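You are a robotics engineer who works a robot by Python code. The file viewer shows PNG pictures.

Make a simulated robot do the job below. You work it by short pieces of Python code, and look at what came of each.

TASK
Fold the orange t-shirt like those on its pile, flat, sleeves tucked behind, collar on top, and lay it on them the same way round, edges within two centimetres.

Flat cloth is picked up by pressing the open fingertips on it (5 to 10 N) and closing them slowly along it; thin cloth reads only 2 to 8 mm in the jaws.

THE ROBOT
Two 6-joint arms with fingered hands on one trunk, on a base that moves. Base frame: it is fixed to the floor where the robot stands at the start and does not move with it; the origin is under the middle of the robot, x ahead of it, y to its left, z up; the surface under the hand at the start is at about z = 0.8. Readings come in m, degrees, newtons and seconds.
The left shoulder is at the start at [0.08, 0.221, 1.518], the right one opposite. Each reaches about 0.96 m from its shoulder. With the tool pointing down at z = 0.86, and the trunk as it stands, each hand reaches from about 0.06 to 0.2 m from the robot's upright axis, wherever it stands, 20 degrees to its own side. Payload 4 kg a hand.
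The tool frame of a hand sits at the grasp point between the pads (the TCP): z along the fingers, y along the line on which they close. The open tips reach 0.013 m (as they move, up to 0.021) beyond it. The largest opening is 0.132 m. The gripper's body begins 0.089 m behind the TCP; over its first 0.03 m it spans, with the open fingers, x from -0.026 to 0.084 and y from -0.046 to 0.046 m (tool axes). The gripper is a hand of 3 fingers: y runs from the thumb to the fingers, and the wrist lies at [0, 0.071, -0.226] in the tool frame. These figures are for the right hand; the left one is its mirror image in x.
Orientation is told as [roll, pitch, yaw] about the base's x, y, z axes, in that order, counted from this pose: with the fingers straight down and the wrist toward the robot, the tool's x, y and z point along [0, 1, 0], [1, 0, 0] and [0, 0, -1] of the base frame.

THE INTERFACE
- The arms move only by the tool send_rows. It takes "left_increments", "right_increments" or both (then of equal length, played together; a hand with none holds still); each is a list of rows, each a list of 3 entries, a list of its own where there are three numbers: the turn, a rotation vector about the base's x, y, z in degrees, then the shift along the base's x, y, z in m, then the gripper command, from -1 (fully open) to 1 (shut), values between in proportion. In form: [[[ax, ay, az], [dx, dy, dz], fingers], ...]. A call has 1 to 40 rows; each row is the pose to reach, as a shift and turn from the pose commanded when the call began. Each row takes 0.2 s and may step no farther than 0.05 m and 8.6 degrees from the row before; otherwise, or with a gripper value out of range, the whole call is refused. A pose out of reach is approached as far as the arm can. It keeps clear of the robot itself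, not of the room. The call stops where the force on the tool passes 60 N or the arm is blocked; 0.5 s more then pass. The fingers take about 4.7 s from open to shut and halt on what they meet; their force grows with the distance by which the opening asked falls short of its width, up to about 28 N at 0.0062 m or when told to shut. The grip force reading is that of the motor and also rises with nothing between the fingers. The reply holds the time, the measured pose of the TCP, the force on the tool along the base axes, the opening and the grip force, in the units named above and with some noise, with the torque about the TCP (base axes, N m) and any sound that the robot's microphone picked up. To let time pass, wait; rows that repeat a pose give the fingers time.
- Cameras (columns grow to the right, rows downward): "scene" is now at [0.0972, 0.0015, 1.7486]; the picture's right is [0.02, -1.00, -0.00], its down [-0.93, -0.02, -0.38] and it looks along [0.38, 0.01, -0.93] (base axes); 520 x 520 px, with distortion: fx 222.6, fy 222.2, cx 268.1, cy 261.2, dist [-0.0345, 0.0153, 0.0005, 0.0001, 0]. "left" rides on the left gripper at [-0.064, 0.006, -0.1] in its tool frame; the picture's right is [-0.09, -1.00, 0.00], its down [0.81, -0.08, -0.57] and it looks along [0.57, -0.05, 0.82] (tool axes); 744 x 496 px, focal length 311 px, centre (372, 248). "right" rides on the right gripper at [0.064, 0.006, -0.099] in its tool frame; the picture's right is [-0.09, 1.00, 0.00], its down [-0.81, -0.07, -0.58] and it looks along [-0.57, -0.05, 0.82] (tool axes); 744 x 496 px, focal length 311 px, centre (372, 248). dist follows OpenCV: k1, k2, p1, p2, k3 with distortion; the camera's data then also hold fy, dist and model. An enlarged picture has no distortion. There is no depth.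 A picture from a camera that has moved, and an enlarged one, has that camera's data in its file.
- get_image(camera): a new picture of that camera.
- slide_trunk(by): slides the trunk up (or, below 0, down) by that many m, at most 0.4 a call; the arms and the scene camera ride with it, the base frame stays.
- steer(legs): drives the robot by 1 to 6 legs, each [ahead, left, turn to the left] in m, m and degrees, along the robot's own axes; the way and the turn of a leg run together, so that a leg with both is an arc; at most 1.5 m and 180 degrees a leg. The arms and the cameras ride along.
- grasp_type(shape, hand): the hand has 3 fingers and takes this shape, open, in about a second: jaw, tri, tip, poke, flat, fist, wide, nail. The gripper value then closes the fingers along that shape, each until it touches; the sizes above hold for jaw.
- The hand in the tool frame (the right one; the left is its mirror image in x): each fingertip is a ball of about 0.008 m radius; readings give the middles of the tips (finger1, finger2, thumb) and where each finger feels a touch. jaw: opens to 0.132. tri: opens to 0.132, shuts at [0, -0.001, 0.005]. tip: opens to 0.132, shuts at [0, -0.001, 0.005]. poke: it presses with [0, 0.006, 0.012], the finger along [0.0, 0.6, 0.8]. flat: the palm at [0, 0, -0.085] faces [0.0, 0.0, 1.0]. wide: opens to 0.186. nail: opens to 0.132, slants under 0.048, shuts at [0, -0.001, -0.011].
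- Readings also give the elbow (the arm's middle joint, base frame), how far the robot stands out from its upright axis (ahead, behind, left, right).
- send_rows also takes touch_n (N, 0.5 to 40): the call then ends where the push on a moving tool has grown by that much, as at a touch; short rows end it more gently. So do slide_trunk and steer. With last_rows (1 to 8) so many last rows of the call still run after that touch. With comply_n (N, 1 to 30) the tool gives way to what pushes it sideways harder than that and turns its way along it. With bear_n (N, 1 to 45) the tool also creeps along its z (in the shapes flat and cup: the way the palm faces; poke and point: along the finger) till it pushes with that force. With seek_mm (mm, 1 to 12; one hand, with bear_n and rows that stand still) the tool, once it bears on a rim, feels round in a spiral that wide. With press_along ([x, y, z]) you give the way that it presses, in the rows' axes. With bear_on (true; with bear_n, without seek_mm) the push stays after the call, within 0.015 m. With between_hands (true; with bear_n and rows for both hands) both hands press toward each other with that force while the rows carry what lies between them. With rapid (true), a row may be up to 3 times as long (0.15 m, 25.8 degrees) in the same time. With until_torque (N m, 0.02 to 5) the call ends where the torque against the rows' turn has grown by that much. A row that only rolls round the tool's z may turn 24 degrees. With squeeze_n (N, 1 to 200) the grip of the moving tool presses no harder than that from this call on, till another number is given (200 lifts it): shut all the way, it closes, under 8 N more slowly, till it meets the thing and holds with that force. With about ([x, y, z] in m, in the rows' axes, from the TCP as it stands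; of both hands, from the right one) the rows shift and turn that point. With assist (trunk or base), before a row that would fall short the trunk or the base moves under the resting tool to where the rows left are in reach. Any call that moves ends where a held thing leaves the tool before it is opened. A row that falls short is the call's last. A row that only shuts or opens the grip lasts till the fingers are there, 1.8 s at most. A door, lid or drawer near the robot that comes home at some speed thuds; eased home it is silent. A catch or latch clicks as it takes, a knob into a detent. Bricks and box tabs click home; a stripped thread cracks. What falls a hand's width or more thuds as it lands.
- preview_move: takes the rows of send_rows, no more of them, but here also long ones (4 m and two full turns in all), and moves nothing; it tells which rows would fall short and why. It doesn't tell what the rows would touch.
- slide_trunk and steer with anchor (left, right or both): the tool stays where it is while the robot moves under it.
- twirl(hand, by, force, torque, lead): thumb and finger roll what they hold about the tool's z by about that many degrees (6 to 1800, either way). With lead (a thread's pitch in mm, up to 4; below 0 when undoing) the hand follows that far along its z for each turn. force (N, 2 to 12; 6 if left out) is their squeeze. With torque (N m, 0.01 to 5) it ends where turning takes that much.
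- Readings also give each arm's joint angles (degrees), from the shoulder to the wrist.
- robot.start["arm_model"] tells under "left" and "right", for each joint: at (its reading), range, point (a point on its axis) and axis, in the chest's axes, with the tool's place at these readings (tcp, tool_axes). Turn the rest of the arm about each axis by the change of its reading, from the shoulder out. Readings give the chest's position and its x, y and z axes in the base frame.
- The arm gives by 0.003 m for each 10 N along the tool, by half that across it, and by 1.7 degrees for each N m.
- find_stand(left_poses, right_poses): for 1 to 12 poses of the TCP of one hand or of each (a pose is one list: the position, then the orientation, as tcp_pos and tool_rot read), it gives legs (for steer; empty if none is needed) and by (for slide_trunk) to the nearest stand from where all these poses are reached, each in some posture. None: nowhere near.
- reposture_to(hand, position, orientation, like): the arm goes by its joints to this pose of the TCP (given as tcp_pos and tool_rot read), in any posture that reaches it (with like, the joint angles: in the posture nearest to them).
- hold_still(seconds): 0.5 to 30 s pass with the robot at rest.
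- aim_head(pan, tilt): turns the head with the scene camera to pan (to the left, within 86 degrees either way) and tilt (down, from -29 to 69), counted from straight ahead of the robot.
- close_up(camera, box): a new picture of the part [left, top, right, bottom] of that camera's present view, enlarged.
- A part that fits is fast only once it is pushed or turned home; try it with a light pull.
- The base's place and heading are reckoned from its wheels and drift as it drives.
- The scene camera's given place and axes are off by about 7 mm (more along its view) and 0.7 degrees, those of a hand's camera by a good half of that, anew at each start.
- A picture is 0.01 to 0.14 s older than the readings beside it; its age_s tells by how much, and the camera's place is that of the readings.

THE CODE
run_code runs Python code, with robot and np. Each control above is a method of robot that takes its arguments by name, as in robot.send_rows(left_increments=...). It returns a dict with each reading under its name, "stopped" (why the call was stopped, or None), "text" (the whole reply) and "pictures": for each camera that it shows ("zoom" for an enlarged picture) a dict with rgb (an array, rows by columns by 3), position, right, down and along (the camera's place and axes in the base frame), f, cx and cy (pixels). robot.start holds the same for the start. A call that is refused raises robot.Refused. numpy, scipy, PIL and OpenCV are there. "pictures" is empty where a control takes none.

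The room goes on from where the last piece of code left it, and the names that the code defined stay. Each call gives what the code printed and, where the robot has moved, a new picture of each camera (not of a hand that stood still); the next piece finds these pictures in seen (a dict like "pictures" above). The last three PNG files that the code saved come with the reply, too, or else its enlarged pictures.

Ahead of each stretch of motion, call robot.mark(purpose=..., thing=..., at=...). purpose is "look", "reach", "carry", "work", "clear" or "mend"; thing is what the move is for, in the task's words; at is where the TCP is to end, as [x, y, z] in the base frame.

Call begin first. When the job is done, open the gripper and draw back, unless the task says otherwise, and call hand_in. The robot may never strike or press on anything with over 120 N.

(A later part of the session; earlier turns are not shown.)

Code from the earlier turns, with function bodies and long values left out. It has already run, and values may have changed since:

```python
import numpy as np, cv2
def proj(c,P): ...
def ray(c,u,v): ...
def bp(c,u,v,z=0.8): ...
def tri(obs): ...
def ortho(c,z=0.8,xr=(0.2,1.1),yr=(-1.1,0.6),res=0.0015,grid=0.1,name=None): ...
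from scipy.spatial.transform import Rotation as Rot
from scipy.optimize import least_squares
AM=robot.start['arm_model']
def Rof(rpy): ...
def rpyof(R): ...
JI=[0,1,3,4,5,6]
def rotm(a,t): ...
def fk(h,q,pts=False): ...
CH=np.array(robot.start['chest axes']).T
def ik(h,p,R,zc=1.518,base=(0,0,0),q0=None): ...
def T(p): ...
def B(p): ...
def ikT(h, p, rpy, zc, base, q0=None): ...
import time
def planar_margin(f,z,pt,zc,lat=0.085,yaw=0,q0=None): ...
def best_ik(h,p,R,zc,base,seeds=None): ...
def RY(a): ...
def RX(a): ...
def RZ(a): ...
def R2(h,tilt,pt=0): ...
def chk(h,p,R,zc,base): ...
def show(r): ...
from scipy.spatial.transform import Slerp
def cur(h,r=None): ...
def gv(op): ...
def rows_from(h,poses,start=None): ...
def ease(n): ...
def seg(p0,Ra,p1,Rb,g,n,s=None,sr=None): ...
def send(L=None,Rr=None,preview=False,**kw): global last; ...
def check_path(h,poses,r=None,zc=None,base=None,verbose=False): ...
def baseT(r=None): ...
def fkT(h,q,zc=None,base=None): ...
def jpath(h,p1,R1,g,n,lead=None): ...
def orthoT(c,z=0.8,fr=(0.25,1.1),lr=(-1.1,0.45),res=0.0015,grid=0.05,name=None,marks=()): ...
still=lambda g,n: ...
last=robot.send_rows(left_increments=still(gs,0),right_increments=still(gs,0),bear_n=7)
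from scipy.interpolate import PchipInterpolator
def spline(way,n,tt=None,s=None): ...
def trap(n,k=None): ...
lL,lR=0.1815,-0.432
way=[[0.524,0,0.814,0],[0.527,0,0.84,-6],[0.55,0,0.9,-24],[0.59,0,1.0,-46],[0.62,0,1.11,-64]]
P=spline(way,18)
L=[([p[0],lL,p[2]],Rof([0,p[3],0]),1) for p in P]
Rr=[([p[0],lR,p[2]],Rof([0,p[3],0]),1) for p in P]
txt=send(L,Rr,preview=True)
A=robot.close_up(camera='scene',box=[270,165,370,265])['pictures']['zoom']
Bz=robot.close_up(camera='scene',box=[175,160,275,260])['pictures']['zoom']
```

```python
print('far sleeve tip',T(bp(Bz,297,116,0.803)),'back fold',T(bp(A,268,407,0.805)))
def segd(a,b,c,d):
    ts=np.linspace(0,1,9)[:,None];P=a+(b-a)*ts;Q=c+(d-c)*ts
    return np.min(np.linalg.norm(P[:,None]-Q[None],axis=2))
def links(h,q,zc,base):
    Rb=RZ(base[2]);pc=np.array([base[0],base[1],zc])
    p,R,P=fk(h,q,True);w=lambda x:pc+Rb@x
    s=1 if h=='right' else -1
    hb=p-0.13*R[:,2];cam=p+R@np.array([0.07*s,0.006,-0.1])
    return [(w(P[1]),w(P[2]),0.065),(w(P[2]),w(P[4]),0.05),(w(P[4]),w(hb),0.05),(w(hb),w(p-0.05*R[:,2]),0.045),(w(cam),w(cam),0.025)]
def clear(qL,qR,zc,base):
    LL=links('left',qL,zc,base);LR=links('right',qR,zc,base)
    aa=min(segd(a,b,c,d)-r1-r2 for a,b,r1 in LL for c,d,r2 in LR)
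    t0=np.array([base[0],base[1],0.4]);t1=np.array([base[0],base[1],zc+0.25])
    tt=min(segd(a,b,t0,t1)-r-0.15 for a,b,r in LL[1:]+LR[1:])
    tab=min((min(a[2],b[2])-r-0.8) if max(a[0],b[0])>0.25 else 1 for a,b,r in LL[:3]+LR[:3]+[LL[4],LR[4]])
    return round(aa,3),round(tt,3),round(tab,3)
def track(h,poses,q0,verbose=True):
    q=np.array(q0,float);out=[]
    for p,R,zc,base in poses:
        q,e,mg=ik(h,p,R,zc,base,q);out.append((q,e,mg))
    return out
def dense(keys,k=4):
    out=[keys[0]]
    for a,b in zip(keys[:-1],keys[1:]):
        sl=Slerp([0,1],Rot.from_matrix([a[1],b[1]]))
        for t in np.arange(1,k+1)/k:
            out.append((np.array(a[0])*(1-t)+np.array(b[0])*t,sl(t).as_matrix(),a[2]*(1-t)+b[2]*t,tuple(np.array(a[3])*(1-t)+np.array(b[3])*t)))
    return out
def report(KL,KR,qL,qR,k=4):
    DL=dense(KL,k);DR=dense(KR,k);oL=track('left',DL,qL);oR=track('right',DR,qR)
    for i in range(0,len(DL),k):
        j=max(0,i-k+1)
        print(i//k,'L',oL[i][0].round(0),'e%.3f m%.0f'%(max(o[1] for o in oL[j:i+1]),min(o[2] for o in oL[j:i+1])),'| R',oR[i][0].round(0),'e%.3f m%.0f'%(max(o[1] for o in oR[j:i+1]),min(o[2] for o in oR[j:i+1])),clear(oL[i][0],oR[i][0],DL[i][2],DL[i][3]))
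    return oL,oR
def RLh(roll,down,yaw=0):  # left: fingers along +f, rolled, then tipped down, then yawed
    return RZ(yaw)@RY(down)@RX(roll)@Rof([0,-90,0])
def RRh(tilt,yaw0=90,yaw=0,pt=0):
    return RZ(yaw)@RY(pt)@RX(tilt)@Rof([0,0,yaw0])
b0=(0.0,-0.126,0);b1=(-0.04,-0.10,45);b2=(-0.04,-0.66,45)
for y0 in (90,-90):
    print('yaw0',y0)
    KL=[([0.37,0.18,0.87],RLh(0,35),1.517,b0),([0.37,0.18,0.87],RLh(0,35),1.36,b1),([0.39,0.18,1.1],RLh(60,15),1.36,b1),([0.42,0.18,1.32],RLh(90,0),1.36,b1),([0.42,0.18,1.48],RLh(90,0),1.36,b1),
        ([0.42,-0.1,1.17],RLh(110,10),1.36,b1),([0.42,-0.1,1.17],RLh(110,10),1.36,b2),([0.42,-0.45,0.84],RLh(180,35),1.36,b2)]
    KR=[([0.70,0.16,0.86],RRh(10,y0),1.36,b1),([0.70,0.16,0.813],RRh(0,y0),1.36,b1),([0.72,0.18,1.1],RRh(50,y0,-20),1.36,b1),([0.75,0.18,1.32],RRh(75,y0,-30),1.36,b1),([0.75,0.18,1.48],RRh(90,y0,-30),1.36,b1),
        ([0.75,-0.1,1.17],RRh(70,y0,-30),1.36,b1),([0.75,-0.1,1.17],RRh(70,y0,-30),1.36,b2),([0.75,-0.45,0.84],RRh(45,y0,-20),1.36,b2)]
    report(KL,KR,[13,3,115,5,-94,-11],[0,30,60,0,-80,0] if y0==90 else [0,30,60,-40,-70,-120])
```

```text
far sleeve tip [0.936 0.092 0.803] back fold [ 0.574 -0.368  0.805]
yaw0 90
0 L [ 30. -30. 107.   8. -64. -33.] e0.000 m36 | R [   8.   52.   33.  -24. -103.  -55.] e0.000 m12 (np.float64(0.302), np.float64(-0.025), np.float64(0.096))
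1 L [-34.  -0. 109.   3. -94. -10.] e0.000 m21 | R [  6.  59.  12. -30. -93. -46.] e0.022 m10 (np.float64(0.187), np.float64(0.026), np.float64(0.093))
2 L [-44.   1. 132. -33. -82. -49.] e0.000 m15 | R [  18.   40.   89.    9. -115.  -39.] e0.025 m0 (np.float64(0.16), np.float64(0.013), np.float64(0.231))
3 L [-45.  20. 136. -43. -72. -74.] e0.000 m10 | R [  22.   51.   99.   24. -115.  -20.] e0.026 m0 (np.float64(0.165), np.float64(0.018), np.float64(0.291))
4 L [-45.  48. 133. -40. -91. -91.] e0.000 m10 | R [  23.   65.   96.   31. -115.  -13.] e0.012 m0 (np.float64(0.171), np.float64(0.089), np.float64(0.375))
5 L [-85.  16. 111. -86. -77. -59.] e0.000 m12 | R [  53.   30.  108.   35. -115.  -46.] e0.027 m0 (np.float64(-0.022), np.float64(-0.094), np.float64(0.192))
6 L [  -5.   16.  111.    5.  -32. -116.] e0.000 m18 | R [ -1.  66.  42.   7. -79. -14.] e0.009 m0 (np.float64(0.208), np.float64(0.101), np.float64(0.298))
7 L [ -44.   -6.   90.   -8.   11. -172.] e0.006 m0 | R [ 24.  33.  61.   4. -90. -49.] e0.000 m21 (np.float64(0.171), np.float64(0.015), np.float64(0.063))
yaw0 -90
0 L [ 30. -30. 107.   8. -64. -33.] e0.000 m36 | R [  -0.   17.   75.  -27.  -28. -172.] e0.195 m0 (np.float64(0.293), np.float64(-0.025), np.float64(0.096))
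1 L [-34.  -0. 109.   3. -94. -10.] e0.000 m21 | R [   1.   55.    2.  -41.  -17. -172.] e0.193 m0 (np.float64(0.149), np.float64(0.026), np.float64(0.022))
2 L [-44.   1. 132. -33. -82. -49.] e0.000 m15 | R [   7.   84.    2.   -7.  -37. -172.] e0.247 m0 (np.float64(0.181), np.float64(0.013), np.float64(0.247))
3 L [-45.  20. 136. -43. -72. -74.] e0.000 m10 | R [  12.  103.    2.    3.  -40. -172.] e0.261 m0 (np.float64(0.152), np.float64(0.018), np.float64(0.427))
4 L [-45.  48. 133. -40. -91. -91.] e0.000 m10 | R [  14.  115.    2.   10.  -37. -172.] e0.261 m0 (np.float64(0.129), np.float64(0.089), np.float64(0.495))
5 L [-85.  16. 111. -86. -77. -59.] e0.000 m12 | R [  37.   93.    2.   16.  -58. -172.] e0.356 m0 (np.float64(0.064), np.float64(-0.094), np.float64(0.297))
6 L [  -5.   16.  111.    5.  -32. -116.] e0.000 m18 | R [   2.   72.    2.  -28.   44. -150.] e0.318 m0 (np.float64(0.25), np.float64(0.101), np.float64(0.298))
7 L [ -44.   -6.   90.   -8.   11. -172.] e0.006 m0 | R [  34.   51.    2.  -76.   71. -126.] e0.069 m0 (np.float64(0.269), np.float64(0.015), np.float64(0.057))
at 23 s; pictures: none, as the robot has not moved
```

```python
def ik_soft(h,p,R,zc,base,q0,margin=7,w=0.03):
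    Rb=RZ(base[2]);Rc=Rb@CH; pc=np.array([base[0],base[1],zc])+Rb@np.array([0.004,0,0])
    pl=Rc.T@(np.array(p)-pc);Rl=Rc.T@R
    m=AM[h];lo=np.array([m['range'][j][0] for j in JI])+margin;hi=np.array([m['range'][j][1] for j in JI])-margin
    lo[2]=22
    def f(q):
        a,b=fk(h,q);return np.r_[(a-pl),w*Rot.from_matrix(b@Rl.T).as_rotvec(),2e-5*(q-q0)]
    r=least_squares(f,np.clip(q0,lo+.01,hi-.01),bounds=(lo,hi),x_scale=50,xtol=1e-7,ftol=1e-9,max_nfev=80)
    a,b=fk(h,r.x)
    return r.x,np.linalg.norm(a-pl),np.degrees(Rot.from_matrix(b@Rl.T).magnitude()),Rc@b
def report2(KL,KR,qL,qR,k=4):
    res={}
    for h,K,q in (('left',KL,qL),('right',KR,qR)):
        q=np.array(q,float);o=[]
        for p,R,zc,base in dense(K,k):
            q,e,a,Ra=ik_soft(h,p,R,zc,base,q);o.append((q,e,a,Ra,zc,base))
        res[h]=o
    oL,oR=res['left'],res['right']
    for i in range(0,len(oL),k):
        j=max(0,i-k+1)
        cl=np.min([clear(oL[t][0],oR[t][0],oL[t][4],oL[t][5]) for t in range(j,i+1)],axis=0)
        print(i//k,'L',oL[i][0].round(0),'e%.3f a%.0f'%(max(o[1] for o in oL[j:i+1]),max(o[2] for o in oL[j:i+1])),'| R',oR[i][0].round(0),'e%.3f a%.0f'%(max(o[1] for o in oR[j:i+1]),max(o[2] for o in oR[j:i+1])),cl)
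    return res
for psi,bf,bl,zc,y0 in [(35,-0.02,-0.06,1.33,90),(35,-0.02,-0.06,1.33,110),(45,-0.02,-0.08,1.33,110)]:
    b1=(bf,bl,psi);b2=(bf,bl-0.42,psi)
    print(psi,bf,bl,zc,y0)
    KL=[([0.40,0.18,0.87],RLh(0,35),zc,b1),([0.40,0.18,0.87],RLh(0,35),zc,b1),([0.42,0.2,1.1],RLh(60,15),zc,b1),([0.43,0.22,1.32],RLh(90,0),zc,b1),([0.43,0.24,1.48],RLh(90,0),zc,b1),
        ([0.43,-0.0,1.23],RLh(100,0),zc,b1),([0.43,-0.0,1.23],RLh(100,0),zc,b2),([0.43,-0.40,0.84],RLh(150,35),zc,b2)]
    KR=[([0.73,0.16,0.86],RRh(5,y0),zc,b1),([0.73,0.16,0.813],RRh(0,y0),zc,b1),([0.75,0.2,1.1],RRh(50,y0,-20),zc,b1),([0.76,0.22,1.32],RRh(75,y0,-30),zc,b1),([0.76,0.24,1.48],RRh(90,y0,-30),zc,b1),
        ([0.76,-0.0,1.23],RRh(75,y0,-30),zc,b1),([0.76,-0.0,1.23],RRh(75,y0,-30),zc,b2),([0.76,-0.40,0.84],RRh(45,y0,-20),zc,b2)]
    report2(KL,KR,[-30,3,115,5,-94,-11],[0,30,60,0,-80,-50])
```

```text
35 -0.02 -0.06 1.33 90
0 L [-33.  -4. 118.   1. -99.  -2.] e0.000 a0 | R [  -1.   60.   22.  -28. -100.  -54.] e0.000 a3 [0.171 0.028 0.096]
1 L [-33.  -4. 118.   1. -99.  -2.] e0.000 a0 | R [ -2.  56.  22. -31. -92. -50.] e0.001 a11 [0.154 0.028 0.08 ]
2 L [-40.   1. 139. -38. -90. -49.] e0.000 a0 | R [  13.   75.   22.   20. -108.  -77.] e0.005 a38 [0.152 0.017 0.142]
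3 L [-47.  23. 140. -67. -82. -74.] e0.001 a13 | R [  17.   87.   22.   45. -108.  -77.] e0.007 a51 [0.149 0.007 0.288]
4 L [ -34.   54.  139.  -40. -100.  -98.] e0.001 a13 | R [   8.   70.   87.   28. -108.  -13.] e0.006 a50 [0.158 0.053 0.376]
5 L [-74.  14. 127. -85. -78. -59.] e0.001 a5 | R [  34.   35.  112.   39. -108.  -33.] e0.000 a14 [ 0.019 -0.062  0.18 ]
6 L [ -2.  10. 133. -10. -47. -92.] e0.000 a4 | R [ -7.  64.  59.  10. -90. -15.] e0.000 a9 [ 0.102 -0.019  0.199]
7 L [-67.  -6.  96. -91. -50. -66.] e0.000 a0 | R [ 23.  30.  71.   4. -98. -58.] e0.000 a0 [ 0.098 -0.035  0.041]
35 -0.02 -0.06 1.33 110
0 L [-33.  -4. 118.   1. -99.  -2.] e0.000 a0 | R [ -2.  55.  32. -34. -96. -73.] e0.000 a0 [0.153 0.028 0.096]
1 L [-33.  -4. 118.   1. -99.  -2.] e0.000 a0 | R [ -3.  56.  22. -37. -86. -66.] e0.000 a6 [0.148 0.028 0.084]
2 L [-40.   1. 139. -38. -90. -49.] e0.000 a0 | R [   7.   43.   88.   -0. -108.  -57.] e0.000 a7 [0.127 0.017 0.142]
3 L [-47.  23. 140. -67. -82. -74.] e0.001 a13 | R [   7.   54.   97.    9. -108.  -38.] e0.000 a7 [0.128 0.007 0.226]
4 L [ -34.   54.  139.  -40. -100.  -98.] e0.001 a13 | R [   6.   70.   89.   12. -107.  -31.] e0.000 a4 [0.142 0.053 0.299]
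5 L [-74.  14. 127. -85. -78. -59.] e0.001 a5 | R [  32.   36.  113.   26. -108.  -50.] e0.000 a7 [ 0.018 -0.062  0.187]
6 L [ -2.  10. 133. -10. -47. -92.] e0.000 a4 | R [ -9.  62.  62.  -3. -86. -28.] e0.000 a4 [ 0.098 -0.019  0.204]
7 L [-67.  -6.  96. -91. -50. -66.] e0.000 a0 | R [ 22.  26.  76.  -1. -88. -72.] e0.000 a0 [ 0.086 -0.035  0.041]
45 -0.02 -0.08 1.33 110
0 L [-38.   2. 111.   2. -98.  -7.] e0.000 a0 | R [   8.   47.   48.  -35. -102.  -78.] e0.000 a0 [0.14  0.022 0.096]
1 L [-38.   2. 111.   2. -98.  -7.] e0.000 a0 | R [  7.  55.  23. -38. -92. -68.] e0.000 a0 [0.14  0.022 0.09 ]
2 L [-44.   6. 132. -33. -86. -52.] e0.000 a0 | R [  17.   38.   97.    1. -108.  -58.] e0.000 a10 [0.112 0.011 0.142]
3 L [-42.  24. 139. -38. -76. -80.] e0.000 a0 | R [  18.   50.  104.   10. -108.  -37.] e0.000 a11 [0.163 0.012 0.203]
4 L [-38.  53. 132. -33. -95. -93.] e0.000 a0 | R [  17.   67.   97.   14. -108.  -30.] e0.000 a8 [0.188 0.061 0.276]
5 L [-77.  15. 125. -79. -73. -59.] e0.000 a0 | R [  44.   33.  118.   28. -108.  -50.] e0.000 a10 [ 0.011 -0.071  0.173]
6 L [-11.  16. 123.  -8. -44. -92.] e0.000 a0 | R [  1.  58.  71.  -3. -91. -28.] e0.000 a6 [ 0.092 -0.026  0.188]
7 L [-69.  -3.  93. -91. -43. -66.] e0.000 a0 | R [ 33.  22.  82.  -1. -90. -73.] e0.000 a0 [ 0.074 -0.04   0.041]
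at 23 s; pictures: none, as the robot has not moved
```

```python
for psi,bf,bl,zc,y0 in [(45,-0.03,-0.08,1.33,110),(55,-0.04,-0.10,1.33,115)]:
    b1=(bf,bl,psi);b2=(bf,bl-0.36,psi)
    print(psi,bf,bl,zc,y0)
    KL=[([0.40,0.18,0.87],RLh(0,35),zc,b1),([0.40,0.18,0.87],RLh(0,35),zc,b1),([0.43,0.24,1.1],RLh(60,20),zc,b1),([0.45,0.3,1.32],RLh(90,0),zc,b1),([0.45,0.34,1.48],RLh(90,0),zc,b1),
        ([0.45,0.05,1.18],RLh(100,15,-15),zc,b1),([0.45,0.05,1.18],RLh(100,15,-15),zc,b2),([0.45,-0.31,0.84],RLh(150,40,-10),zc,b2)]
    KR=[([0.73,0.16,0.86],RRh(5,y0),zc,b1),([0.73,0.16,0.813],RRh(0,y0),zc,b1),([0.76,0.24,1.1],RRh(55,y0,-25),zc,b1),([0.78,0.3,1.32],RRh(80,y0,-40),zc,b1),([0.78,0.34,1.48],RRh(90,y0,-40),zc,b1),
        ([0.78,0.05,1.18],RRh(70,y0,-35),zc,b1),([0.78,0.05,1.18],RRh(70,y0,-35),zc,b2),([0.78,-0.31,0.84],RRh(45,y0,-25),zc,b2)]
    report2(KL,KR,[-30,3,115,5,-94,-11],[0,30,60,0,-80,-50])
# lay-back with both hands, robot as it stands
way=[[0.62,0,1.108,-64],[0.52,0,1.0,-58],[0.42,0,0.87,-52]]
P=spline(way,14)
L=[([p[0],lL,p[2]],Rof([0,p[3],0]),1) for p in P];Rr=[([p[0],lR,p[2]],Rof([0,p[3],0]),1) for p in P]
print(check_path('left',L),send(L,Rr,preview=True))
```

```text
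45 -0.03 -0.08 1.33 110
0 L [-38.   3. 110.   2. -98.  -7.] e0.000 a0 | R [   9.   49.   43.  -35. -100.  -77.] e0.000 a0 [0.14  0.023 0.096]
1 L [-38.   3. 110.   2. -98.  -7.] e0.000 a0 | R [  7.  56.  22. -38. -90. -68.] e0.000 a2 [0.14  0.023 0.089]
2 L [-38.  12. 128. -28. -90. -59.] e0.000 a0 | R [  14.   44.   86.   -1. -108.  -49.] e0.000 a3 [0.124 0.02  0.145]
3 L [-30.  28. 131. -26. -71. -81.] e0.000 a0 | R [   8.   57.   89.   -4. -103.  -26.] e0.000 a1 [0.158 0.032 0.237]
4 L [-24.  54. 123. -19. -87. -89.] e0.000 a0 | R [  5.  74.  78.  -5. -99. -23.] e0.000 a0 [0.16  0.112 0.32 ]
5 L [-60.  14. 130. -43. -67. -83.] e0.000 a0 | R [  35.   34.  111.   14. -108.  -48.] e0.000 a5 [ 0.096 -0.023  0.178]
6 L [  -7.   23.  114.   16.  -54. -118.] e0.000 a0 | R [  1.  59.  63.  -7. -89. -25.] e0.000 a2 [0.142 0.01  0.198]
7 L [-57.  -1.  95. -69. -22. -88.] e0.000 a0 | R [ 30.  27.  75.  -3. -88. -65.] e0.000 a0 [ 0.102 -0.012  0.051]
55 -0.04 -0.1 1.33 115
0 L [-43.  11. 100.   3. -96. -11.] e0.000 a0 | R [  20.   44.   53.  -36. -100.  -84.] e0.000 a0 [0.121 0.014 0.096]
1 L [-43.  11. 100.   3. -96. -11.] e0.000 a0 | R [ 18.  49.  35. -39. -93. -77.] e0.000 a0 [0.123 0.014 0.09 ]
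2 L [-43.  18. 119. -25. -86. -60.] e0.000 a0 | R [  25.   42.   90.   -3. -108.  -54.] e0.000 a2 [0.106 0.012 0.145]
3 L [-36.  32. 120. -23. -65. -80.] e0.000 a0 | R [  19.   56.   93.   -6. -104.  -31.] e0.000 a1 [0.151 0.03  0.226]
4 L [-31.  56. 112. -16. -79. -87.] e0.000 a0 | R [  16.   72.   82.   -7. -100.  -27.] e0.000 a0 [0.154 0.107 0.309]
5 L [-62.  18. 123. -36. -62. -85.] e0.000 a0 | R [  46.   34.  113.   13. -108.  -53.] e0.000 a5 [ 0.082 -0.03   0.175]
6 L [ -17.   30.  102.   18.  -49. -121.] e0.000 a0 | R [ 12.  56.  69.  -9. -90. -30.] e0.000 a1 [0.135 0.004 0.192]
7 L [-60.   5.  88. -61. -16. -96.] e0.000 a1 | R [ 42.  25.  78.  -4. -86. -71.] e0.000 a0 [ 0.089 -0.021  0.051]
(np.float64(1.164324563464821e-08), np.float64(21.003093112673625)) every row is in reach
left fingertips at the last pose, as now bent (base frame): [[0.39, 0.245, 0.874], [0.385, 0.268, 0.874], [0.375, 0.254, 0.863]]
right fingertips at the last pose, as now bent (base frame): [[0.495, -0.335, 0.873], [0.499, -0.359, 0.873], [0.488, -0.349, 0.864]]
at 23 s; pictures: scene
```

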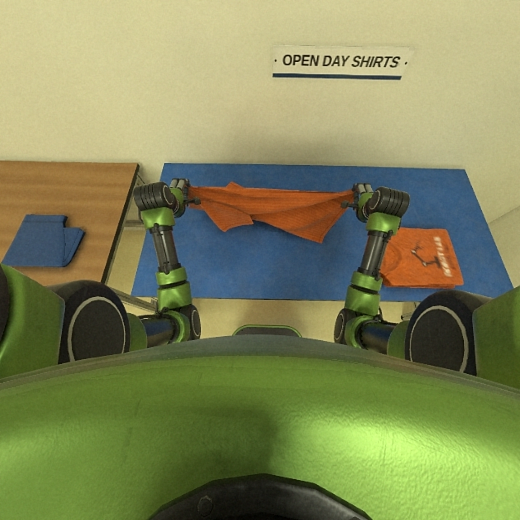

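```python
way=[[0.62,0,1.108,-64],[0.51,0,0.99,-58],[0.39,0,0.845,-52]]
P=spline(way,16)
L=[([p[0],lL,p[2]],Rof([0,p[3],0]),1) for p in P];Rr=[([p[0],lR,p[2]],Rof([0,p[3],0]),1) for p in P]
txt=send(L,Rr,preview=True);print(txt)
if txt.startswith('every'):
    robot.mark(purpose='work',thing='orange t-shirt',at=B([0.39,lL,0.845]).tolist())
    send(L,Rr)
    ZS=robot.close_up(camera='scene',box=[175,160,355,340])['pictures']['zoom']
    orthoT(ZS,0.805,(0.25,1.1),(-0.55,0.35),0.001,name='s.png')
```

```text
left hand would fall short: row 13, 14, 15, 16 (row 13: the arm would meet the robot's body; short by 0.015 m and 0.0 degrees; the last pose is in reach with the trunk moved by 0.05 m; with assist the robot looks for a place from which the rows are in reach)
right hand would fall short: row 13, 14, 15, 16 (row 13: the arm would meet the robot's body; short by 0.013 m and 0.0 degrees; the last pose is in reach with the trunk moved by 0.05 m; with assist the robot looks for a place from which the rows are in reach)
left fingertips at the last pose, as now bent (base frame): [[0.36, 0.239, 0.849], [0.356, 0.263, 0.849], [0.346, 0.249, 0.838]]
right fingertips at the last pose, as now bent (base frame): [[0.465, -0.341, 0.848], [0.47, -0.364, 0.848], [0.458, -0.354, 0.839]]
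at 23 s; pictures: scene
```

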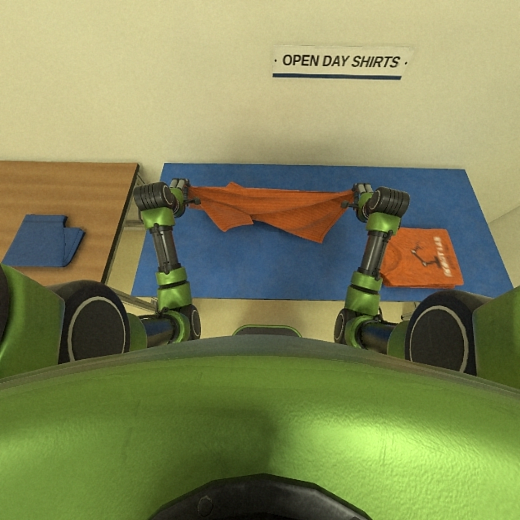

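```python
for f,z,pt in [(0.42,0.87,-52),(0.40,0.857,-52),(0.39,0.845,-35)]:
    qa=ik('left',[f,lL,z],Rof([0,pt,0]),1.517,baseT())[0];qb=ik('right',[f,lR,z],Rof([0,pt,0]),1.517,baseT())[0];print(qa.round(0),clear(qa,qb,1.517,baseT()))
way=[[0.62,0,1.108,-64],[0.51,0,0.99,-52],[0.39,0,0.845,-32]]
P=spline(way,16)
L=[([p[0],lL,p[2]],Rof([0,p[3],0]),1) for p in P];Rr=[([p[0],lR,p[2]],Rof([0,p[3],0]),1) for p in P]
txt=send(L,Rr,preview=True);print(txt)
if txt.startswith('every'):
    robot.mark(purpose='work',thing='orange t-shirt',at=B([0.39,lL,0.845]).tolist())
    send(L,Rr)
    ZS=robot.close_up(camera='scene',box=[175,160,355,340])['pictures']['zoom']
    orthoT(ZS,0.805,(0.25,1.1),(-0.55,0.35),0.001,name='s.png')
```

```text
[ 23. -22. 103.   5. -70. -24.] (np.float64(0.228), np.float64(-0.006), np.float64(0.101))
[ 25. -25. 102.   6. -67. -27.] (np.float64(0.21), np.float64(-0.011), np.float64(0.088))
[ 20. -18. 101.  -2. -88. -20.] (np.float64(0.257), np.float64(0.004), np.float64(0.103))
every row is in reach
left fingertips at the last pose, as now bent (base frame): [[0.361, 0.239, 0.846], [0.357, 0.263, 0.846], [0.344, 0.248, 0.84]]
right fingertips at the last pose, as now bent (base frame): [[0.466, -0.341, 0.846], [0.471, -0.364, 0.846], [0.457, -0.355, 0.841]]
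left T [0.389 0.182 0.846] rpyT [ -0.2 -32.    0.1] F [-0.4 -0.9 -0.2] open 0.0074 g 27.5 q [ 19. -17. 101.  -2. -92. -19.]
right T [ 0.39  -0.432  0.846] rpyT [ -0.3 -32.2   0.6] F [ 0.8 -0.6 -0.8] open 0.007 g 28.1 q [ 19. -17. 101.  -3. -91. -19.]
base T [ 0.002 -0.126] -0.1 chest z 1.5174 t 26.4 stopped None
at 27 s; pictures: scene, right, left, s.png
```

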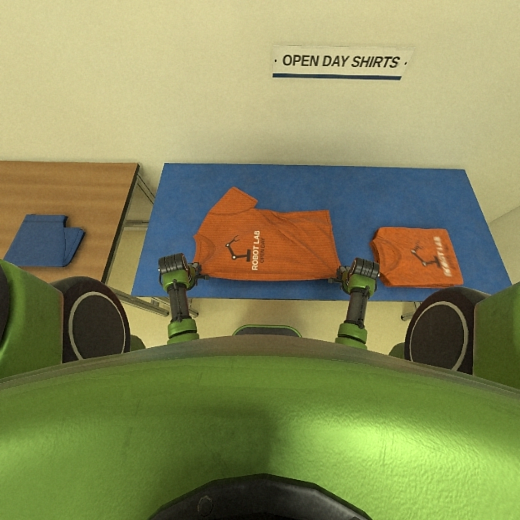

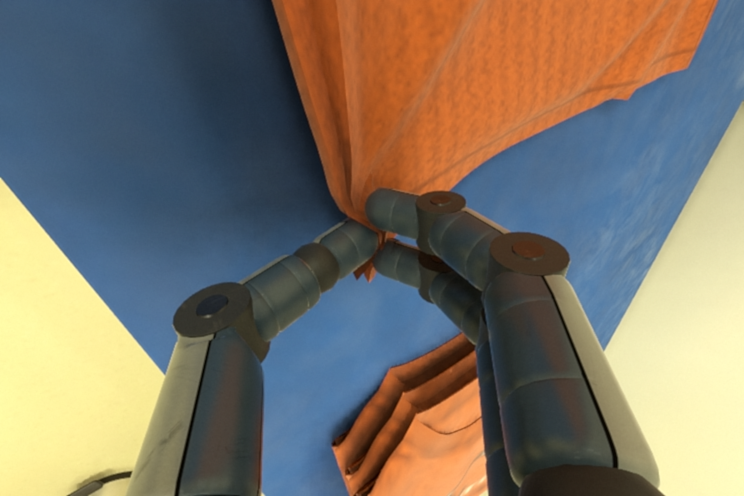

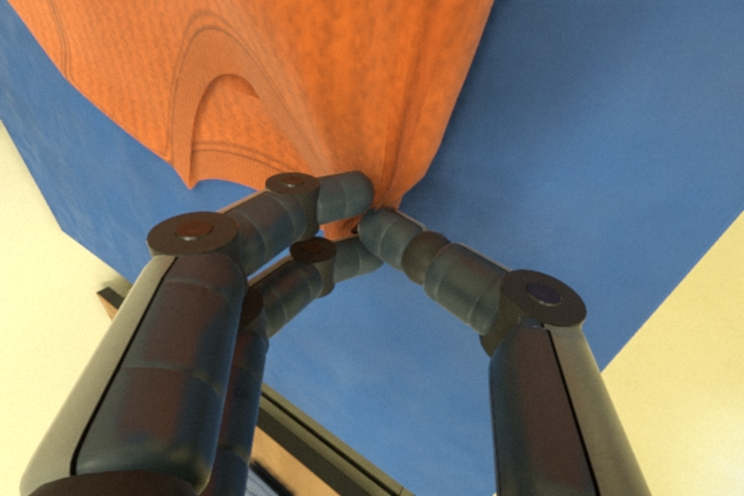

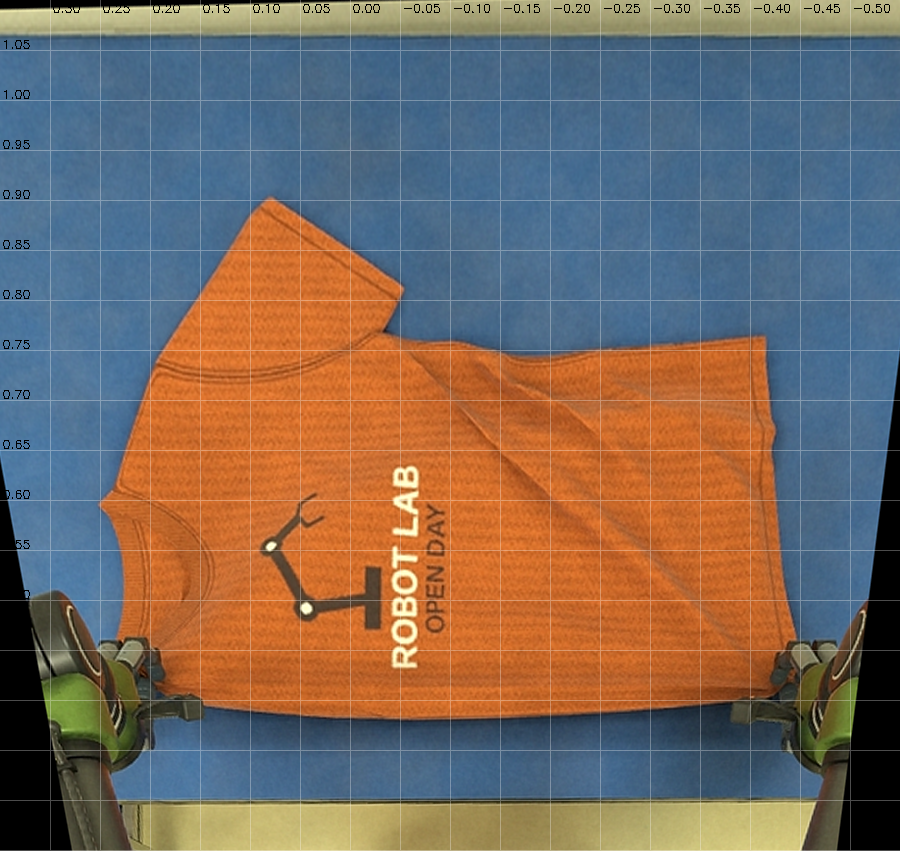

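```python
S4=dict(seen)
print(last['left_fingertips'],last['right_fingertips'])
robot.close_up(camera='left',box=[280,150,460,290])
robot.close_up(camera='scene',box=[180,240,230,290])
robot.close_up(camera='right',box=[400,0,744,230])
```

```text
[[-0.0118, 0.0072, 0.0032], [0.0121, 0.0004, 0.0003], [0.0004, -0.0049, -0.0004]] [[0.0119, 0.0059, 0.0036], [-0.0124, 0.0058, 0.003], [-0.0006, -0.0062, 0.0012]]
at 28 s; pictures: 048_zoom.png, 049_zoom.png, 050_zoom.png
```

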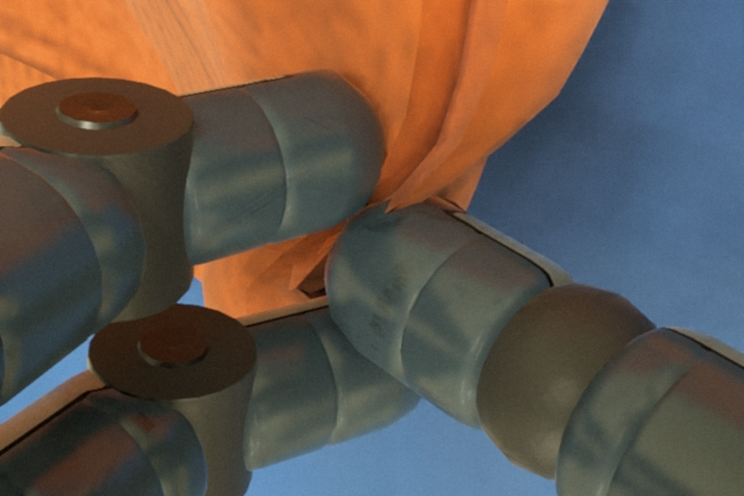

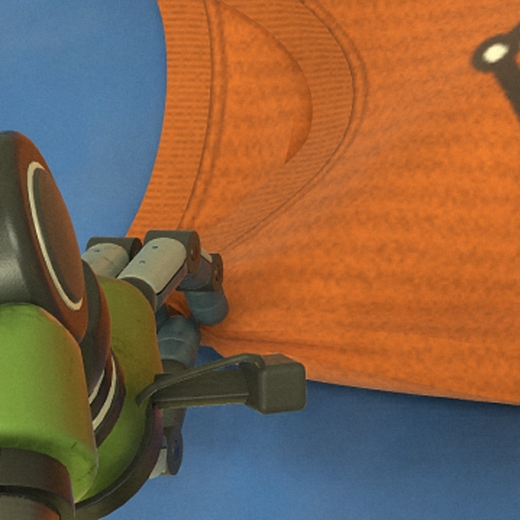

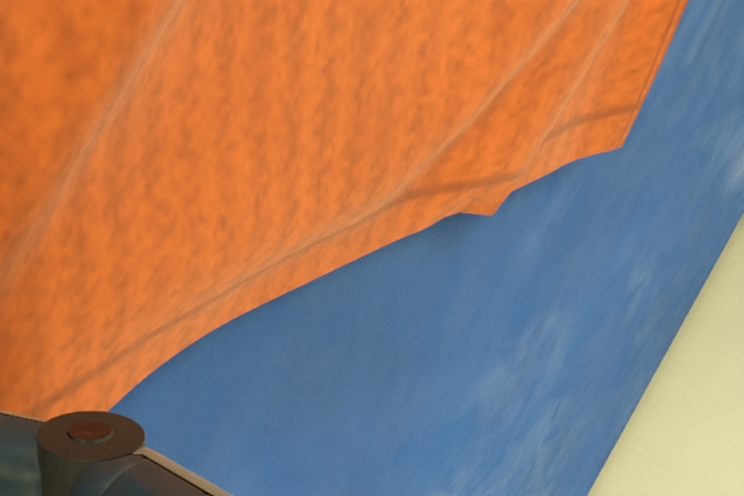

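```python
for psi,bf,bl,zc,yl,yr in [(45,0.0,-0.07,1.38,90,105),(45,0.02,-0.05,1.42,90,105),(35,0.02,-0.03,1.40,90,105),(55,0.0,-0.08,1.40,90,105)]:
    b1=(bf,bl,psi);b2=(bf-0.04,bl-0.36,psi)
    print(psi,bf,bl,zc)
    KL=[([0.41,0.17,0.86],RRh(5,yl),zc,b1),([0.41,0.17,0.813],RRh(0,yl),zc,b1),([0.43,0.19,1.1],RRh(50,yl,-35),zc,b1),([0.45,0.28,1.32],RRh(75,yl,-50),zc,b1),([0.45,0.34,1.48],RRh(90,yl,-50),zc,b1),
        ([0.44,0.05,1.18],RRh(65,yl,-50),zc,b1),([0.44,0.05,1.18],RRh(65,yl,-50),zc,b2),([0.44,-0.29,0.84],RRh(45,yl,-35),zc,b2)]
    KR=[([0.695,0.152,0.86],RRh(5,yr),zc,b1),([0.695,0.152,0.813],RRh(0,yr),zc,b1),([0.71,0.17,1.1],RRh(55,yr,-25),zc,b1),([0.73,0.26,1.32],RRh(80,yr,-35),zc,b1),([0.73,0.32,1.48],RRh(90,yr,-35),zc,b1),
        ([0.72,0.03,1.18],RRh(70,yr,-35),zc,b1),([0.72,0.03,1.18],RRh(70,yr,-35),zc,b2),([0.72,-0.31,0.84],RRh(45,yr,-25),zc,b2)]
    report2(KL,KR,[-30,20,80,-30,-94,-70],[0,30,60,-30,-80,-70])
```

```text
45 0.0 -0.07 1.38
0 L [ -36.   22.   82.   36. -106.   91.] e0.000 a0 | R [   6.   36.   59.  -34. -106.  -72.] e0.000 a0 [0.067 0.049 0.136]
1 L [ -34.   22.   73.   40. -101.   85.] e0.000 a0 | R [   5.   41.   42.  -36. -100.  -66.] e0.000 a0 [0.071 0.05  0.09 ]
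2 L [ -55.   13.  122.  -19. -108.   53.] e0.001 a24 | R [  18.   23.  112.    4. -108.  -47.] e0.000 a9 [ 0.057 -0.011  0.152]
3 L [ -46.   28.  130.  -32. -108.   16.] e0.001 a24 | R [  10.   41.  112.    5. -108.  -25.] e0.000 a8 [ 0.071 -0.008  0.18 ]
4 L [ -39.   47.  126.  -35. -108.    4.] e0.001 a19 | R [   5.   60.  101.    2. -108.  -20.] e0.000 a4 [0.088 0.059 0.235]
5 L [ -74.   19.  121.  -35. -108.   46.] e0.001 a20 | R [  37.   17.  128.   19. -108.  -44.] e0.000 a9 [-0.005 -0.062  0.169]
6 L [ -26.   27.  114.  -11. -108.   15.] e0.001 a18 | R [  1.  46.  80.  -4. -94. -21.] e0.000 a5 [ 0.055 -0.029  0.185]
7 L [-62.  26.  69.  -5. -93.  72.] e0.000 a7 | R [ 30.  19.  79.  -2. -87. -61.] e0.000 a0 [-0.005 -0.021  0.079]
45 0.02 -0.05 1.42
0 L [ -38.   18.   81.   35. -101.   89.] e0.000 a0 | R [   7.   31.   61.  -34. -104.  -71.] e0.000 a0 [0.071 0.036 0.136]
1 L [-36.  19.  71.  40. -96.  83.] e0.000 a0 | R [  5.  36.  44. -36. -97. -64.] e0.000 a0 [0.075 0.037 0.09 ]
2 L [ -57.   10.  122.  -17. -108.   57.] e0.001 a20 | R [  19.   18.  114.    4. -108.  -48.] e0.000 a5 [ 0.055 -0.011  0.153]
3 L [ -48.   22.  134.  -32. -108.   19.] e0.001 a20 | R [  11.   34.  118.    5. -108.  -25.] e0.000 a5 [ 0.067 -0.01   0.21 ]
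4 L [ -41.   40.  132.  -36. -108.    6.] e0.001 a17 | R [   5.   52.  110.    3. -108.  -20.] e0.000 a3 [0.088 0.033 0.25 ]
5 L [ -77.   16.  120.  -34. -108.   51.] e0.001 a18 | R [  40.   12.  130.   19. -108.  -47.] e0.000 a8 [-0.021 -0.066  0.197]
6 L [ -28.   22.  116.  -11. -108.   16.] e0.001 a15 | R [  1.  39.  86.  -4. -93. -21.] e0.000 a2 [ 0.048 -0.031  0.209]
7 L [-65.  24.  65.  -5. -88.  75.] e0.000 a4 | R [ 32.  15.  78.  -1. -82. -63.] e0.000 a0 [-0.013 -0.027  0.079]
35 0.02 -0.03 1.4
0 L [ -32.   12.   93.   36. -104.   96.] e0.000 a0 | R [  -3.   36.   56.  -34. -104.  -71.] e0.000 a0 [0.07  0.036 0.136]
1 L [-29.  11.  85.  40. -98.  90.] e0.000 a0 | R [ -5.  42.  36. -36. -96. -63.] e0.000 a0 [0.075 0.037 0.09 ]
2 L [ -54.    5.  130.  -20. -108.   61.] e0.001 a24 | R [   9.   22.  111.    4. -108.  -47.] e0.000 a7 [ 0.06  -0.004  0.154]
3 L [ -46.   19.  140.  -41. -108.   19.] e0.001 a25 | R [   1.   39.  112.    5. -108.  -25.] e0.000 a6 [ 0.073 -0.002  0.182]
4 L [ -38.   39.  138.  -46. -108.    2.] e0.001 a22 | R [  -5.   58.  103.    3. -108.  -20.] e0.000 a2 [0.084 0.031 0.222]
5 L [ -75.   13.  125.  -39. -108.   54.] e0.001 a23 | R [  28.   16.  127.   18. -108.  -45.] e0.000 a8 [-0.001 -0.058  0.187]
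6 L [ -21.   16.  128.  -14. -108.   17.] e0.001 a20 | R [ -9.  44.  80.  -4. -92. -21.] e0.000 a3 [ 0.055 -0.024  0.187]
7 L [-60.  20.  75.  -5. -94.  80.] e0.000 a9 | R [ 21.  19.  76.  -1. -84. -62.] e0.000 a0 [-0.008 -0.021  0.079]
55 0.0 -0.08 1.4
0 L [ -44.   29.   68.   35. -102.   84.] e0.000 a0 | R [  18.   30.   65.  -34. -106.  -74.] e0.000 a0 [0.061 0.05  0.136]
1 L [-42.  30.  56.  39. -96.  78.] e0.000 a0 | R [  16.   34.   50.  -37. -100.  -68.] e0.000 a0 [0.066 0.052 0.09 ]
2 L [ -60.   19.  113.  -16. -108.   51.] e0.001 a19 | R [  31.   18.  116.    5. -108.  -49.] e0.000 a8 [ 0.047 -0.022  0.153]
3 L [ -51.   32.  123.  -26. -108.   17.] e0.001 a19 | R [  22.   36.  118.    6. -108.  -26.] e0.000 a8 [ 0.062 -0.016  0.2  ]
4 L [ -45.   48.  119.  -28. -108.    7.] e0.000 a14 | R [  17.   54.  110.    4. -108.  -20.] e0.000 a5 [0.09  0.047 0.267]
5 L [ -78.   22.  115.  -31. -108.   44.] e0.001 a16 | R [  51.   13.  130.   20. -108.  -47.] e0.000 a10 [-0.033 -0.071  0.18 ]
6 L [ -34.   34.  101.   -9. -108.   14.] e0.000 a13 | R [ 12.  41.  87.  -3. -96. -22.] e0.000 a4 [ 0.037 -0.038  0.192]
7 L [-68.  31.  57.  -5. -86.  68.] e0.000 a2 | R [ 43.  16.  81.  -1. -85. -64.] e0.000 a0 [-0.018 -0.023  0.079]
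at 28 s; pictures: none, as the robot has not moved
```

```python
def lims(h,margin):
    m=AM[h];lo=np.array([m['range'][j][0] for j in JI])+margin;hi=np.array([m['range'][j][1] for j in JI])-margin;lo[2]=22;return lo,hi
_ts=np.linspace(0,1,6)[:,None]
def spheres(h,q,zc,base):
    Rb=RZ(base[2]);Rc=Rb@CH;pc=np.array([base[0],base[1],zc])+Rb@np.array([0.004,0,0])
    p,R,P=fk(h,q,True);s=1 if h=='right' else -1
    hb=p-0.13*R[:,2];cam=p+R@np.array([0.07*s,0.006,-0.1])
    pts=np.vstack([P[2]+(P[4]-P[2])*_ts,P[5],hb,p-0.07*R[:,2],cam])
    rad=np.r_[np.full(6,0.05),0.05,0.045,0.045,0.028]
    return pc+pts@Rc.T,rad,pc+Rc@p,Rc@R
def both_ik(tL,tR,zc,base,qL,qR,margin=7,wt=0.01,wr=0.035,ws=1e-4,gap=0.04):
    loL,hiL=lims('left',margin);loR,hiR=lims('right',margin)
    q0=np.r_[qL,qR];lo=np.r_[loL,loR];hi=np.r_[hiL,hiR]
    def parts(q):
        a=spheres('left',q[:6],zc,base);b=spheres('right',q[6:],zc,base)
        d=np.linalg.norm(a[0][:,None]-b[0][None],axis=2)-a[1][:,None]-b[1][None]
        P=np.vstack([a[0],b[0]]);rr=np.r_[a[1],b[1]]
        t=np.linalg.norm(P[:,:2]-np.array(base[:2]),axis=1)-rr-0.15
        return a,b,d,t
    def f(q):
        a,b,d,t=parts(q);res=[]
        for s,tt in ((a,tL),(b,tR)):
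            rv=tt[1].T@Rot.from_matrix(s[3]@tt[1].T).as_rotvec()
            k=tt[2] if len(tt)>2 else 1
            res+=[s[2]-tt[0],k*rv*np.array([wt,wr,wr])]
        res+=[0.5*np.minimum(d.min(1)-gap,0),0.5*np.minimum(t-0.005,0),ws*(q-q0)]
        return np.concatenate(res)
    r=least_squares(f,np.clip(q0,lo+.01,hi-.01),bounds=(lo,hi),x_scale=50,xtol=1e-6,ftol=1e-7,max_nfev=40)
    a,b,d,t=parts(r.x)
    return dict(qL=r.x[:6],qR=r.x[6:],RL=a[3],RR=b[3],pL=np.array(tL[0]),pR=np.array(tR[0]),e=max(np.linalg.norm(a[2]-tL[0]),np.linalg.norm(b[2]-tR[0])),aa=d.min(),tt=t.min(),
       dL=np.degrees(tL[1].T@Rot.from_matrix(a[3]@tL[1].T).as_rotvec()),dR=np.degrees(tR[1].T@Rot.from_matrix(b[3]@tR[1].T).as_rotvec()),zmin=min((a[0][:,2]-a[1]).min(),(b[0][:,2]-b[1]).min()))
def plan2(KL,KR,qL,qR,k=3,hard=(),pr=True,**kw):
    DL=dense(KL,k);DR=dense(KR,k);out=[]
    for i,(a,b) in enumerate(zip(DL,DR)):
        w=8 if (i%k==0 and i//k in hard) else 1
        o=both_ik((np.array(a[0]),a[1],w),(np.array(b[0]),b[1],w),a[2],a[3],np.array(qL,float),np.array(qR,float),**kw);qL,qR=o['qL'],o['qR'];out.append(o)
        if pr and i%k==0:
            s=out[max(0,i-k+1):]
            print(i//k,'L',qL.round(0),o['dL'].round(0),'R',qR.round(0),o['dR'].round(0),'e%.3f aa%.3f tt%.3f'%(max(x['e'] for x in s),min(x['aa'] for x in s),min(x['tt'] for x in s)))
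    return out
t0=time.time()
for psi,bf,bl,zc in [(0,-0.01,0.10,1.40),(20,-0.02,0.03,1.40)]:
    b1=(bf,bl,psi);b2=(bf-0.03,bl-0.36,psi)
    print(psi,bf,bl,zc)
    KL=[([0.41,0.175,0.813],RRh(0,90),zc,b1),([0.45,0.12,1.05],RRh(-10,90),zc,b1),([0.48,0.2,1.28],RRh(-40,90),zc,b1),([0.48,0.28,1.48],RRh(-55,90),zc,b1),
        ([0.45,0.0,1.2],RRh(-30,90),zc,b1),([0.45,0.0,1.2],RRh(-30,90),zc,b2),([0.44,-0.36,0.84],RRh(0,90),zc,b2)]
    KR=[([0.64,0.175,0.813],RRh(0,-90),zc,b1),([0.68,0.12,1.05],RRh(20,-90),zc,b1),([0.71,0.2,1.28],RRh(40,-90),zc,b1),([0.71,0.28,1.48],RRh(55,-90),zc,b1),
        ([0.68,0.0,1.2],RRh(40,-90),zc,b1),([0.68,0.0,1.2],RRh(40,-90),zc,b2),([0.67,-0.36,0.84],RRh(20,-90),zc,b2)]
    plan2(KL,KR,[-9,4,100,40,-97,107],[-21,49,43,38,-78,108],hard=(0,))
print(time.time()-t0)
```

```text
0 -0.01 0.1 1.4
0 L [-12.  -5. 104.  39. -89. 105.] [0. 0. 0.] R [-21.  45.  29.  41. -65.  97.] [0. 0. 0.] e0.000 aa0.090 tt0.035
1 L [ -13.   13.  122.   53. -108.  133.] [ 2. -0. -0.] R [-10.  44.  67.  57. -93. 113.] [-2. -0. -0.] e0.000 aa0.092 tt0.040
2 L [  10.   35.  121.   95. -104.  156.] [-1. -0. -0.] R [-11.  61.  62.  75. -87. 125.] [-1.  0.  0.] e0.000 aa0.108 tt0.113
3 L [ 25.  55. 110. 117. -87. 165.] [ 4. -0.  1.] R [-15.  78.  51.  84. -74. 129.] [1. 0. 0.] e0.000 aa0.130 tt0.252
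4 L [-20.  26. 123.  65. -94. 151.] [3. 1. 0.] R [   7.   49.   73.   85. -102.  121.] [-1. -0.  0.] e0.000 aa0.117 tt0.105
5 L [  34.   25.  106.  114. -108.  137.] [25. -3. -4.] R [-24.  64.  41.  75. -68. 109.] [2. 1. 1.] e0.000 aa0.118 tt0.144
6 L [-29.  12.  86.  43. -76. 116.] [8. 0. 0.] R [ -1.  47.  27.  53. -78.  77.] [-8.  2.  1.] e0.000 aa0.090 tt0.044
20 -0.02 0.03 1.4
0 L [-22.   8.  89.  40. -94.  96.] [ 0. -0. -0.] R [ -7.  33.  53.  38. -70. 108.] [-0. -0. -0.] e0.000 aa0.090 tt0.046
1 L [ -22.   22.  106.   60. -108.  123.] [ 6. -1. -1.] R [  6.  35.  83.  56. -94. 121.] [-2.  0.  0.] e0.000 aa0.091 tt0.052
2 L [  -5.   44.  100.   95. -107.  143.] [-1. -0. -0.] R [  5.  53.  79.  72. -86. 134.] [-1.  0. -0.] e0.000 aa0.111 tt0.126
3 L [  6.  65.  86. 115. -98. 153.] [-0. -0. -0.] R [  1.  71.  69.  78. -73. 141.] [0. 0. 0.] e0.000 aa0.130 tt0.246
4 L [-30.  33. 108.  72. -97. 142.] [3. 0. 0.] R [  25.   40.   91.   84. -101.  130.] [-1. -0.  0.] e0.000 aa0.118 tt0.102
5 L [  14.   37.   83.  111. -108.  126.] [28. -5. -7.] R [ -8.  55.  60.  69. -68. 120.] [1. 1. 0.] e0.000 aa0.119 tt0.146
6 L [-39.  22.  72.  45. -80. 106.] [7. 0. 0.] R [ 18.  32.  53.  56. -85.  88.] [-4.  0.  1.] e0.000 aa0.094 tt0.042
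2.2416019439697266
at 28 s; pictures: none, as the robot has not moved
```

```python
for psi,bf,bl,zc in [(0,0.0,-0.02,1.32),(0,0.0,0.0,1.34)]:
    b1=(bf,bl,psi)
    print(psi,bf,bl,zc)
    KL=[([0.41,0.175,0.813],RRh(0,90),zc,b1),([0.44,0.10,1.05],RRh(-10,90),zc,b1),([0.46,0.16,1.28],RRh(-40,90),zc,b1),([0.46,0.25,1.48],RRh(-55,90),zc,b1),
        ([0.44,0.05,1.28],RRh(-40,90),zc,b1),([0.44,-0.18,1.06],RRh(-35,90),zc,b1),([0.44,-0.40,0.84],RRh(-30,90),zc,b1)]
    KR=[([0.64,0.175,0.813],RRh(0,-90),zc,b1),([0.67,0.10,1.05],RRh(20,-90),zc,b1),([0.69,0.16,1.28],RRh(45,-90),zc,b1),([0.69,0.25,1.48],RRh(60,-90),zc,b1),
        ([0.67,0.05,1.28],RRh(50,-90),zc,b1),([0.67,-0.18,1.06],RRh(40,-90),zc,b1),([0.67,-0.40,0.84],RRh(25,-90),zc,b1)]
    o=plan2(KL,KR,[-9,4,100,40,-97,107],[-21,49,43,38,-78,108],hard=(0,));print([round(x['zmin'],3) for x in o[::3]])
for k,(c,u,v) in {'fneck':(S4['left'],190,189),'fneck seam':(S4['left'],172,163),'fshoulder':(S4['left'],68,80)}.items(): print(k,T(bp(c,u,v,0.804)))
```

```text
0 0.0 -0.02 1.32
0 L [   5.   -7.  118.   39. -108.  100.] [-3. -2. -1.] R [-31.  55.  25.  38. -62. 109.] [0. 0. 0.] e0.009 aa0.091 tt0.032
1 L [  14.   11.  128.   89. -108.  136.] [26. -2. -2.] R [-19.  50.  70.  53. -92. 125.] [-3. -0. -0.] e0.001 aa0.111 tt0.034
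2 L [  23.   44.  121.  111. -103.  165.] [ 3. -0.  0.] R [-18.  66.  65.  73. -81. 133.] [-1.  0.  0.] e0.000 aa0.118 tt0.165
3 L [ 37.  63. 102. 130. -84. 165.] [11. -1.  3.] R [-23.  86.  45.  84. -64. 129.] [2. 1. 0.] e0.000 aa0.138 tt0.231
4 L [ 11.  36. 130. 102. -90. 165.] [13. -0.  1.] R [ -7.  58.  79.  84. -86. 138.] [-1. -0.  0.] e0.000 aa0.136 tt0.221
5 L [-28.  18. 119.  59. -84. 144.] [-0.  0.  0.] R [  13.   43.   74.   85. -106.  115.] [-1.  0.  0.] e0.000 aa0.087 tt0.061
6 L [-50.  30.  65.  52. -48. 122.] [-3. -0. -0.] R [  26.   49.   38.   50. -106.   71.] [-12.   2.   1.] e0.000 aa0.040 tt0.024
[np.float64(0.831), np.float64(0.909), np.float64(1.027), np.float64(1.136), np.float64(0.989), np.float64(0.926), np.float64(0.857)]
0 0.0 0.0 1.34
0 L [   4.   -6.  115.   42. -107.   99.] [-0.  0. -0.] R [-30.  52.  27.  39. -62. 107.] [0. 0. 0.] e0.000 aa0.090 tt0.033
1 L [   9.   10.  128.   82. -108.  135.] [21. -2. -2.] R [-17.  47.  71.  54. -92. 123.] [-2. -0. -0.] e0.000 aa0.103 tt0.037
2 L [  20.   42.  123.  107. -104.  165.] [ 1. -0.  0.] R [-16.  63.  68.  75. -82. 132.] [-1.  0.  0.] e0.000 aa0.117 tt0.147
3 L [ 35.  60. 106. 129. -82. 165.] [12. -1.  3.] R [-21.  82.  51.  83. -66. 132.] [1. 1. 0.] e0.000 aa0.137 tt0.237
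4 L [  7.  35. 131.  97. -93. 165.] [9. 0. 1.] R [ -5.  55.  81.  86. -87. 136.] [-1. -0.  0.] e0.000 aa0.134 tt0.207
5 L [-31.  18. 116.  57. -81. 141.] [-1.  0.  0.] R [  15.   43.   71.   85. -107.  111.] [-1.  0.  0.] e0.000 aa0.076 tt0.053
6 L [-52.  33.  56.  55. -43. 117.] [-3. -1. -0.] R [  26.   50.   33.   46. -102.   67.] [-16.   2.   1.] e0.000 aa0.040 tt0.023
[np.float64(0.838), np.float64(0.927), np.float64(1.036), np.float64(1.133), np.float64(1.003), np.float64(0.945), np.float64(0.858)]
fneck [0.588 0.239 0.804]
fneck seam [0.605 0.222 0.804]
fshoulder [0.749 0.181 0.804]
at 28 s; pictures: none, as the robot has not moved
```

```python
g=gv(0.048)
pL,RL=cur('left');pR,RR=cur('right')
def path_keys(keys,ns,g):
    # keys: [(p,R)], smooth through all of them
    P=np.array([k[0] for k in keys],float);Rs=Rot.from_matrix([k[1] for k in keys])
    tt=np.r_[0,np.cumsum(ns)].astype(float);n=int(tt[-1])
    t=np.arange(1,n+1)
    pp=PchipInterpolator(tt,P)(t);sl=Slerp(tt,Rs)
    gs=np.full(n,g) if np.isscalar(g) else g
    return [(a,sl(b).as_matrix(),c) for a,b,c in zip(pp,t,gs)]
def maxstep(poses,h):
    p,R=cur(h);ms=0;ma=0
    for a,b,c in poses:
        ms=max(ms,np.linalg.norm(np.array(a)-p));ma=max(ma,np.degrees(Rot.from_matrix(b@R.T).magnitude()));p,R=np.array(a),b
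    return round(ms,3),round(ma,1)
L=path_keys([(pL,RL),(pL+[0,0,-0.009],RL),(pL+[-0.002,0,-0.008],RL),([0.385,0.182,0.885],Rof([0,-30,8])),([0.41,0.18,0.895],RRh(-22,90))],[2,4,4,16],g)
Rr=path_keys([(pR,RR),(pR+[0,0,-0.009],RR),(pR+[-0.002,0,-0.008],RR),([0.39,-0.425,0.89],Rof([0,-32,-8])),([0.52,-0.22,1.0],RY(-25)@RRh(10,-55)),([0.64,0.04,1.06],RRh(8,-90))],[2,4,4,8,8],g)
print(maxstep(L,'left'),maxstep(Rr,'right'),check_path('left',L),check_path('right',Rr))
print(send(L,Rr,preview=True))
for zc,b in [(1.517,(0,0,0)),(1.34,(0,0,0)),(1.34,(0,-0.126,0))]:
    print(ik('left',L[-1][0],L[-1][1],zc,b,np.array([0,0,100,40,-90,100.])))
```

```text
(np.float64(0.016), np.float64(5.9)) (np.float64(0.042), np.float64(6.4)) (np.float64(0.026719312074898482), np.float64(1.4210854715202004e-14)) (np.float64(2.1348445834471336e-08), np.float64(2.079722850441641))
left hand would fall short: row 16, 17, 18, 19, 20, 21, 22, 23, 24, 25, 26 (row 16: joint 5 at its end (1 is at the shoulder); short by 0.004 m and 8.0 degrees; the last pose is in reach with the trunk moved by 0.05 m; with assist the robot looks for a place from which the rows are in reach)
left fingertips at the last pose, as now bent (base frame): [[0.381, 0.26, 0.888], [0.359, 0.249, 0.893], [0.371, 0.248, 0.897]]
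right fingertips at the last pose, as now bent (base frame): [[0.635, 0.153, 1.056], [0.611, 0.149, 1.056], [0.621, 0.163, 1.06]]
(array([  18.207,   -4.089,   89.911,   59.788, -103.948,   77.458]), np.float64(5.293803165440446e-12), np.float64(11.051712228840543))
(array([  17.934,   -2.945,  118.338,   69.412, -115.   ,  106.015]), np.float64(0.0067947850872507355), np.float64(1.4210854715202004e-14))
(array([  33.771,   -1.692,  115.131,   67.529, -115.   ,   97.077]), np.float64(0.06259193680450303), np.float64(1.4210854715202004e-14))
at 28 s; pictures: scene
```

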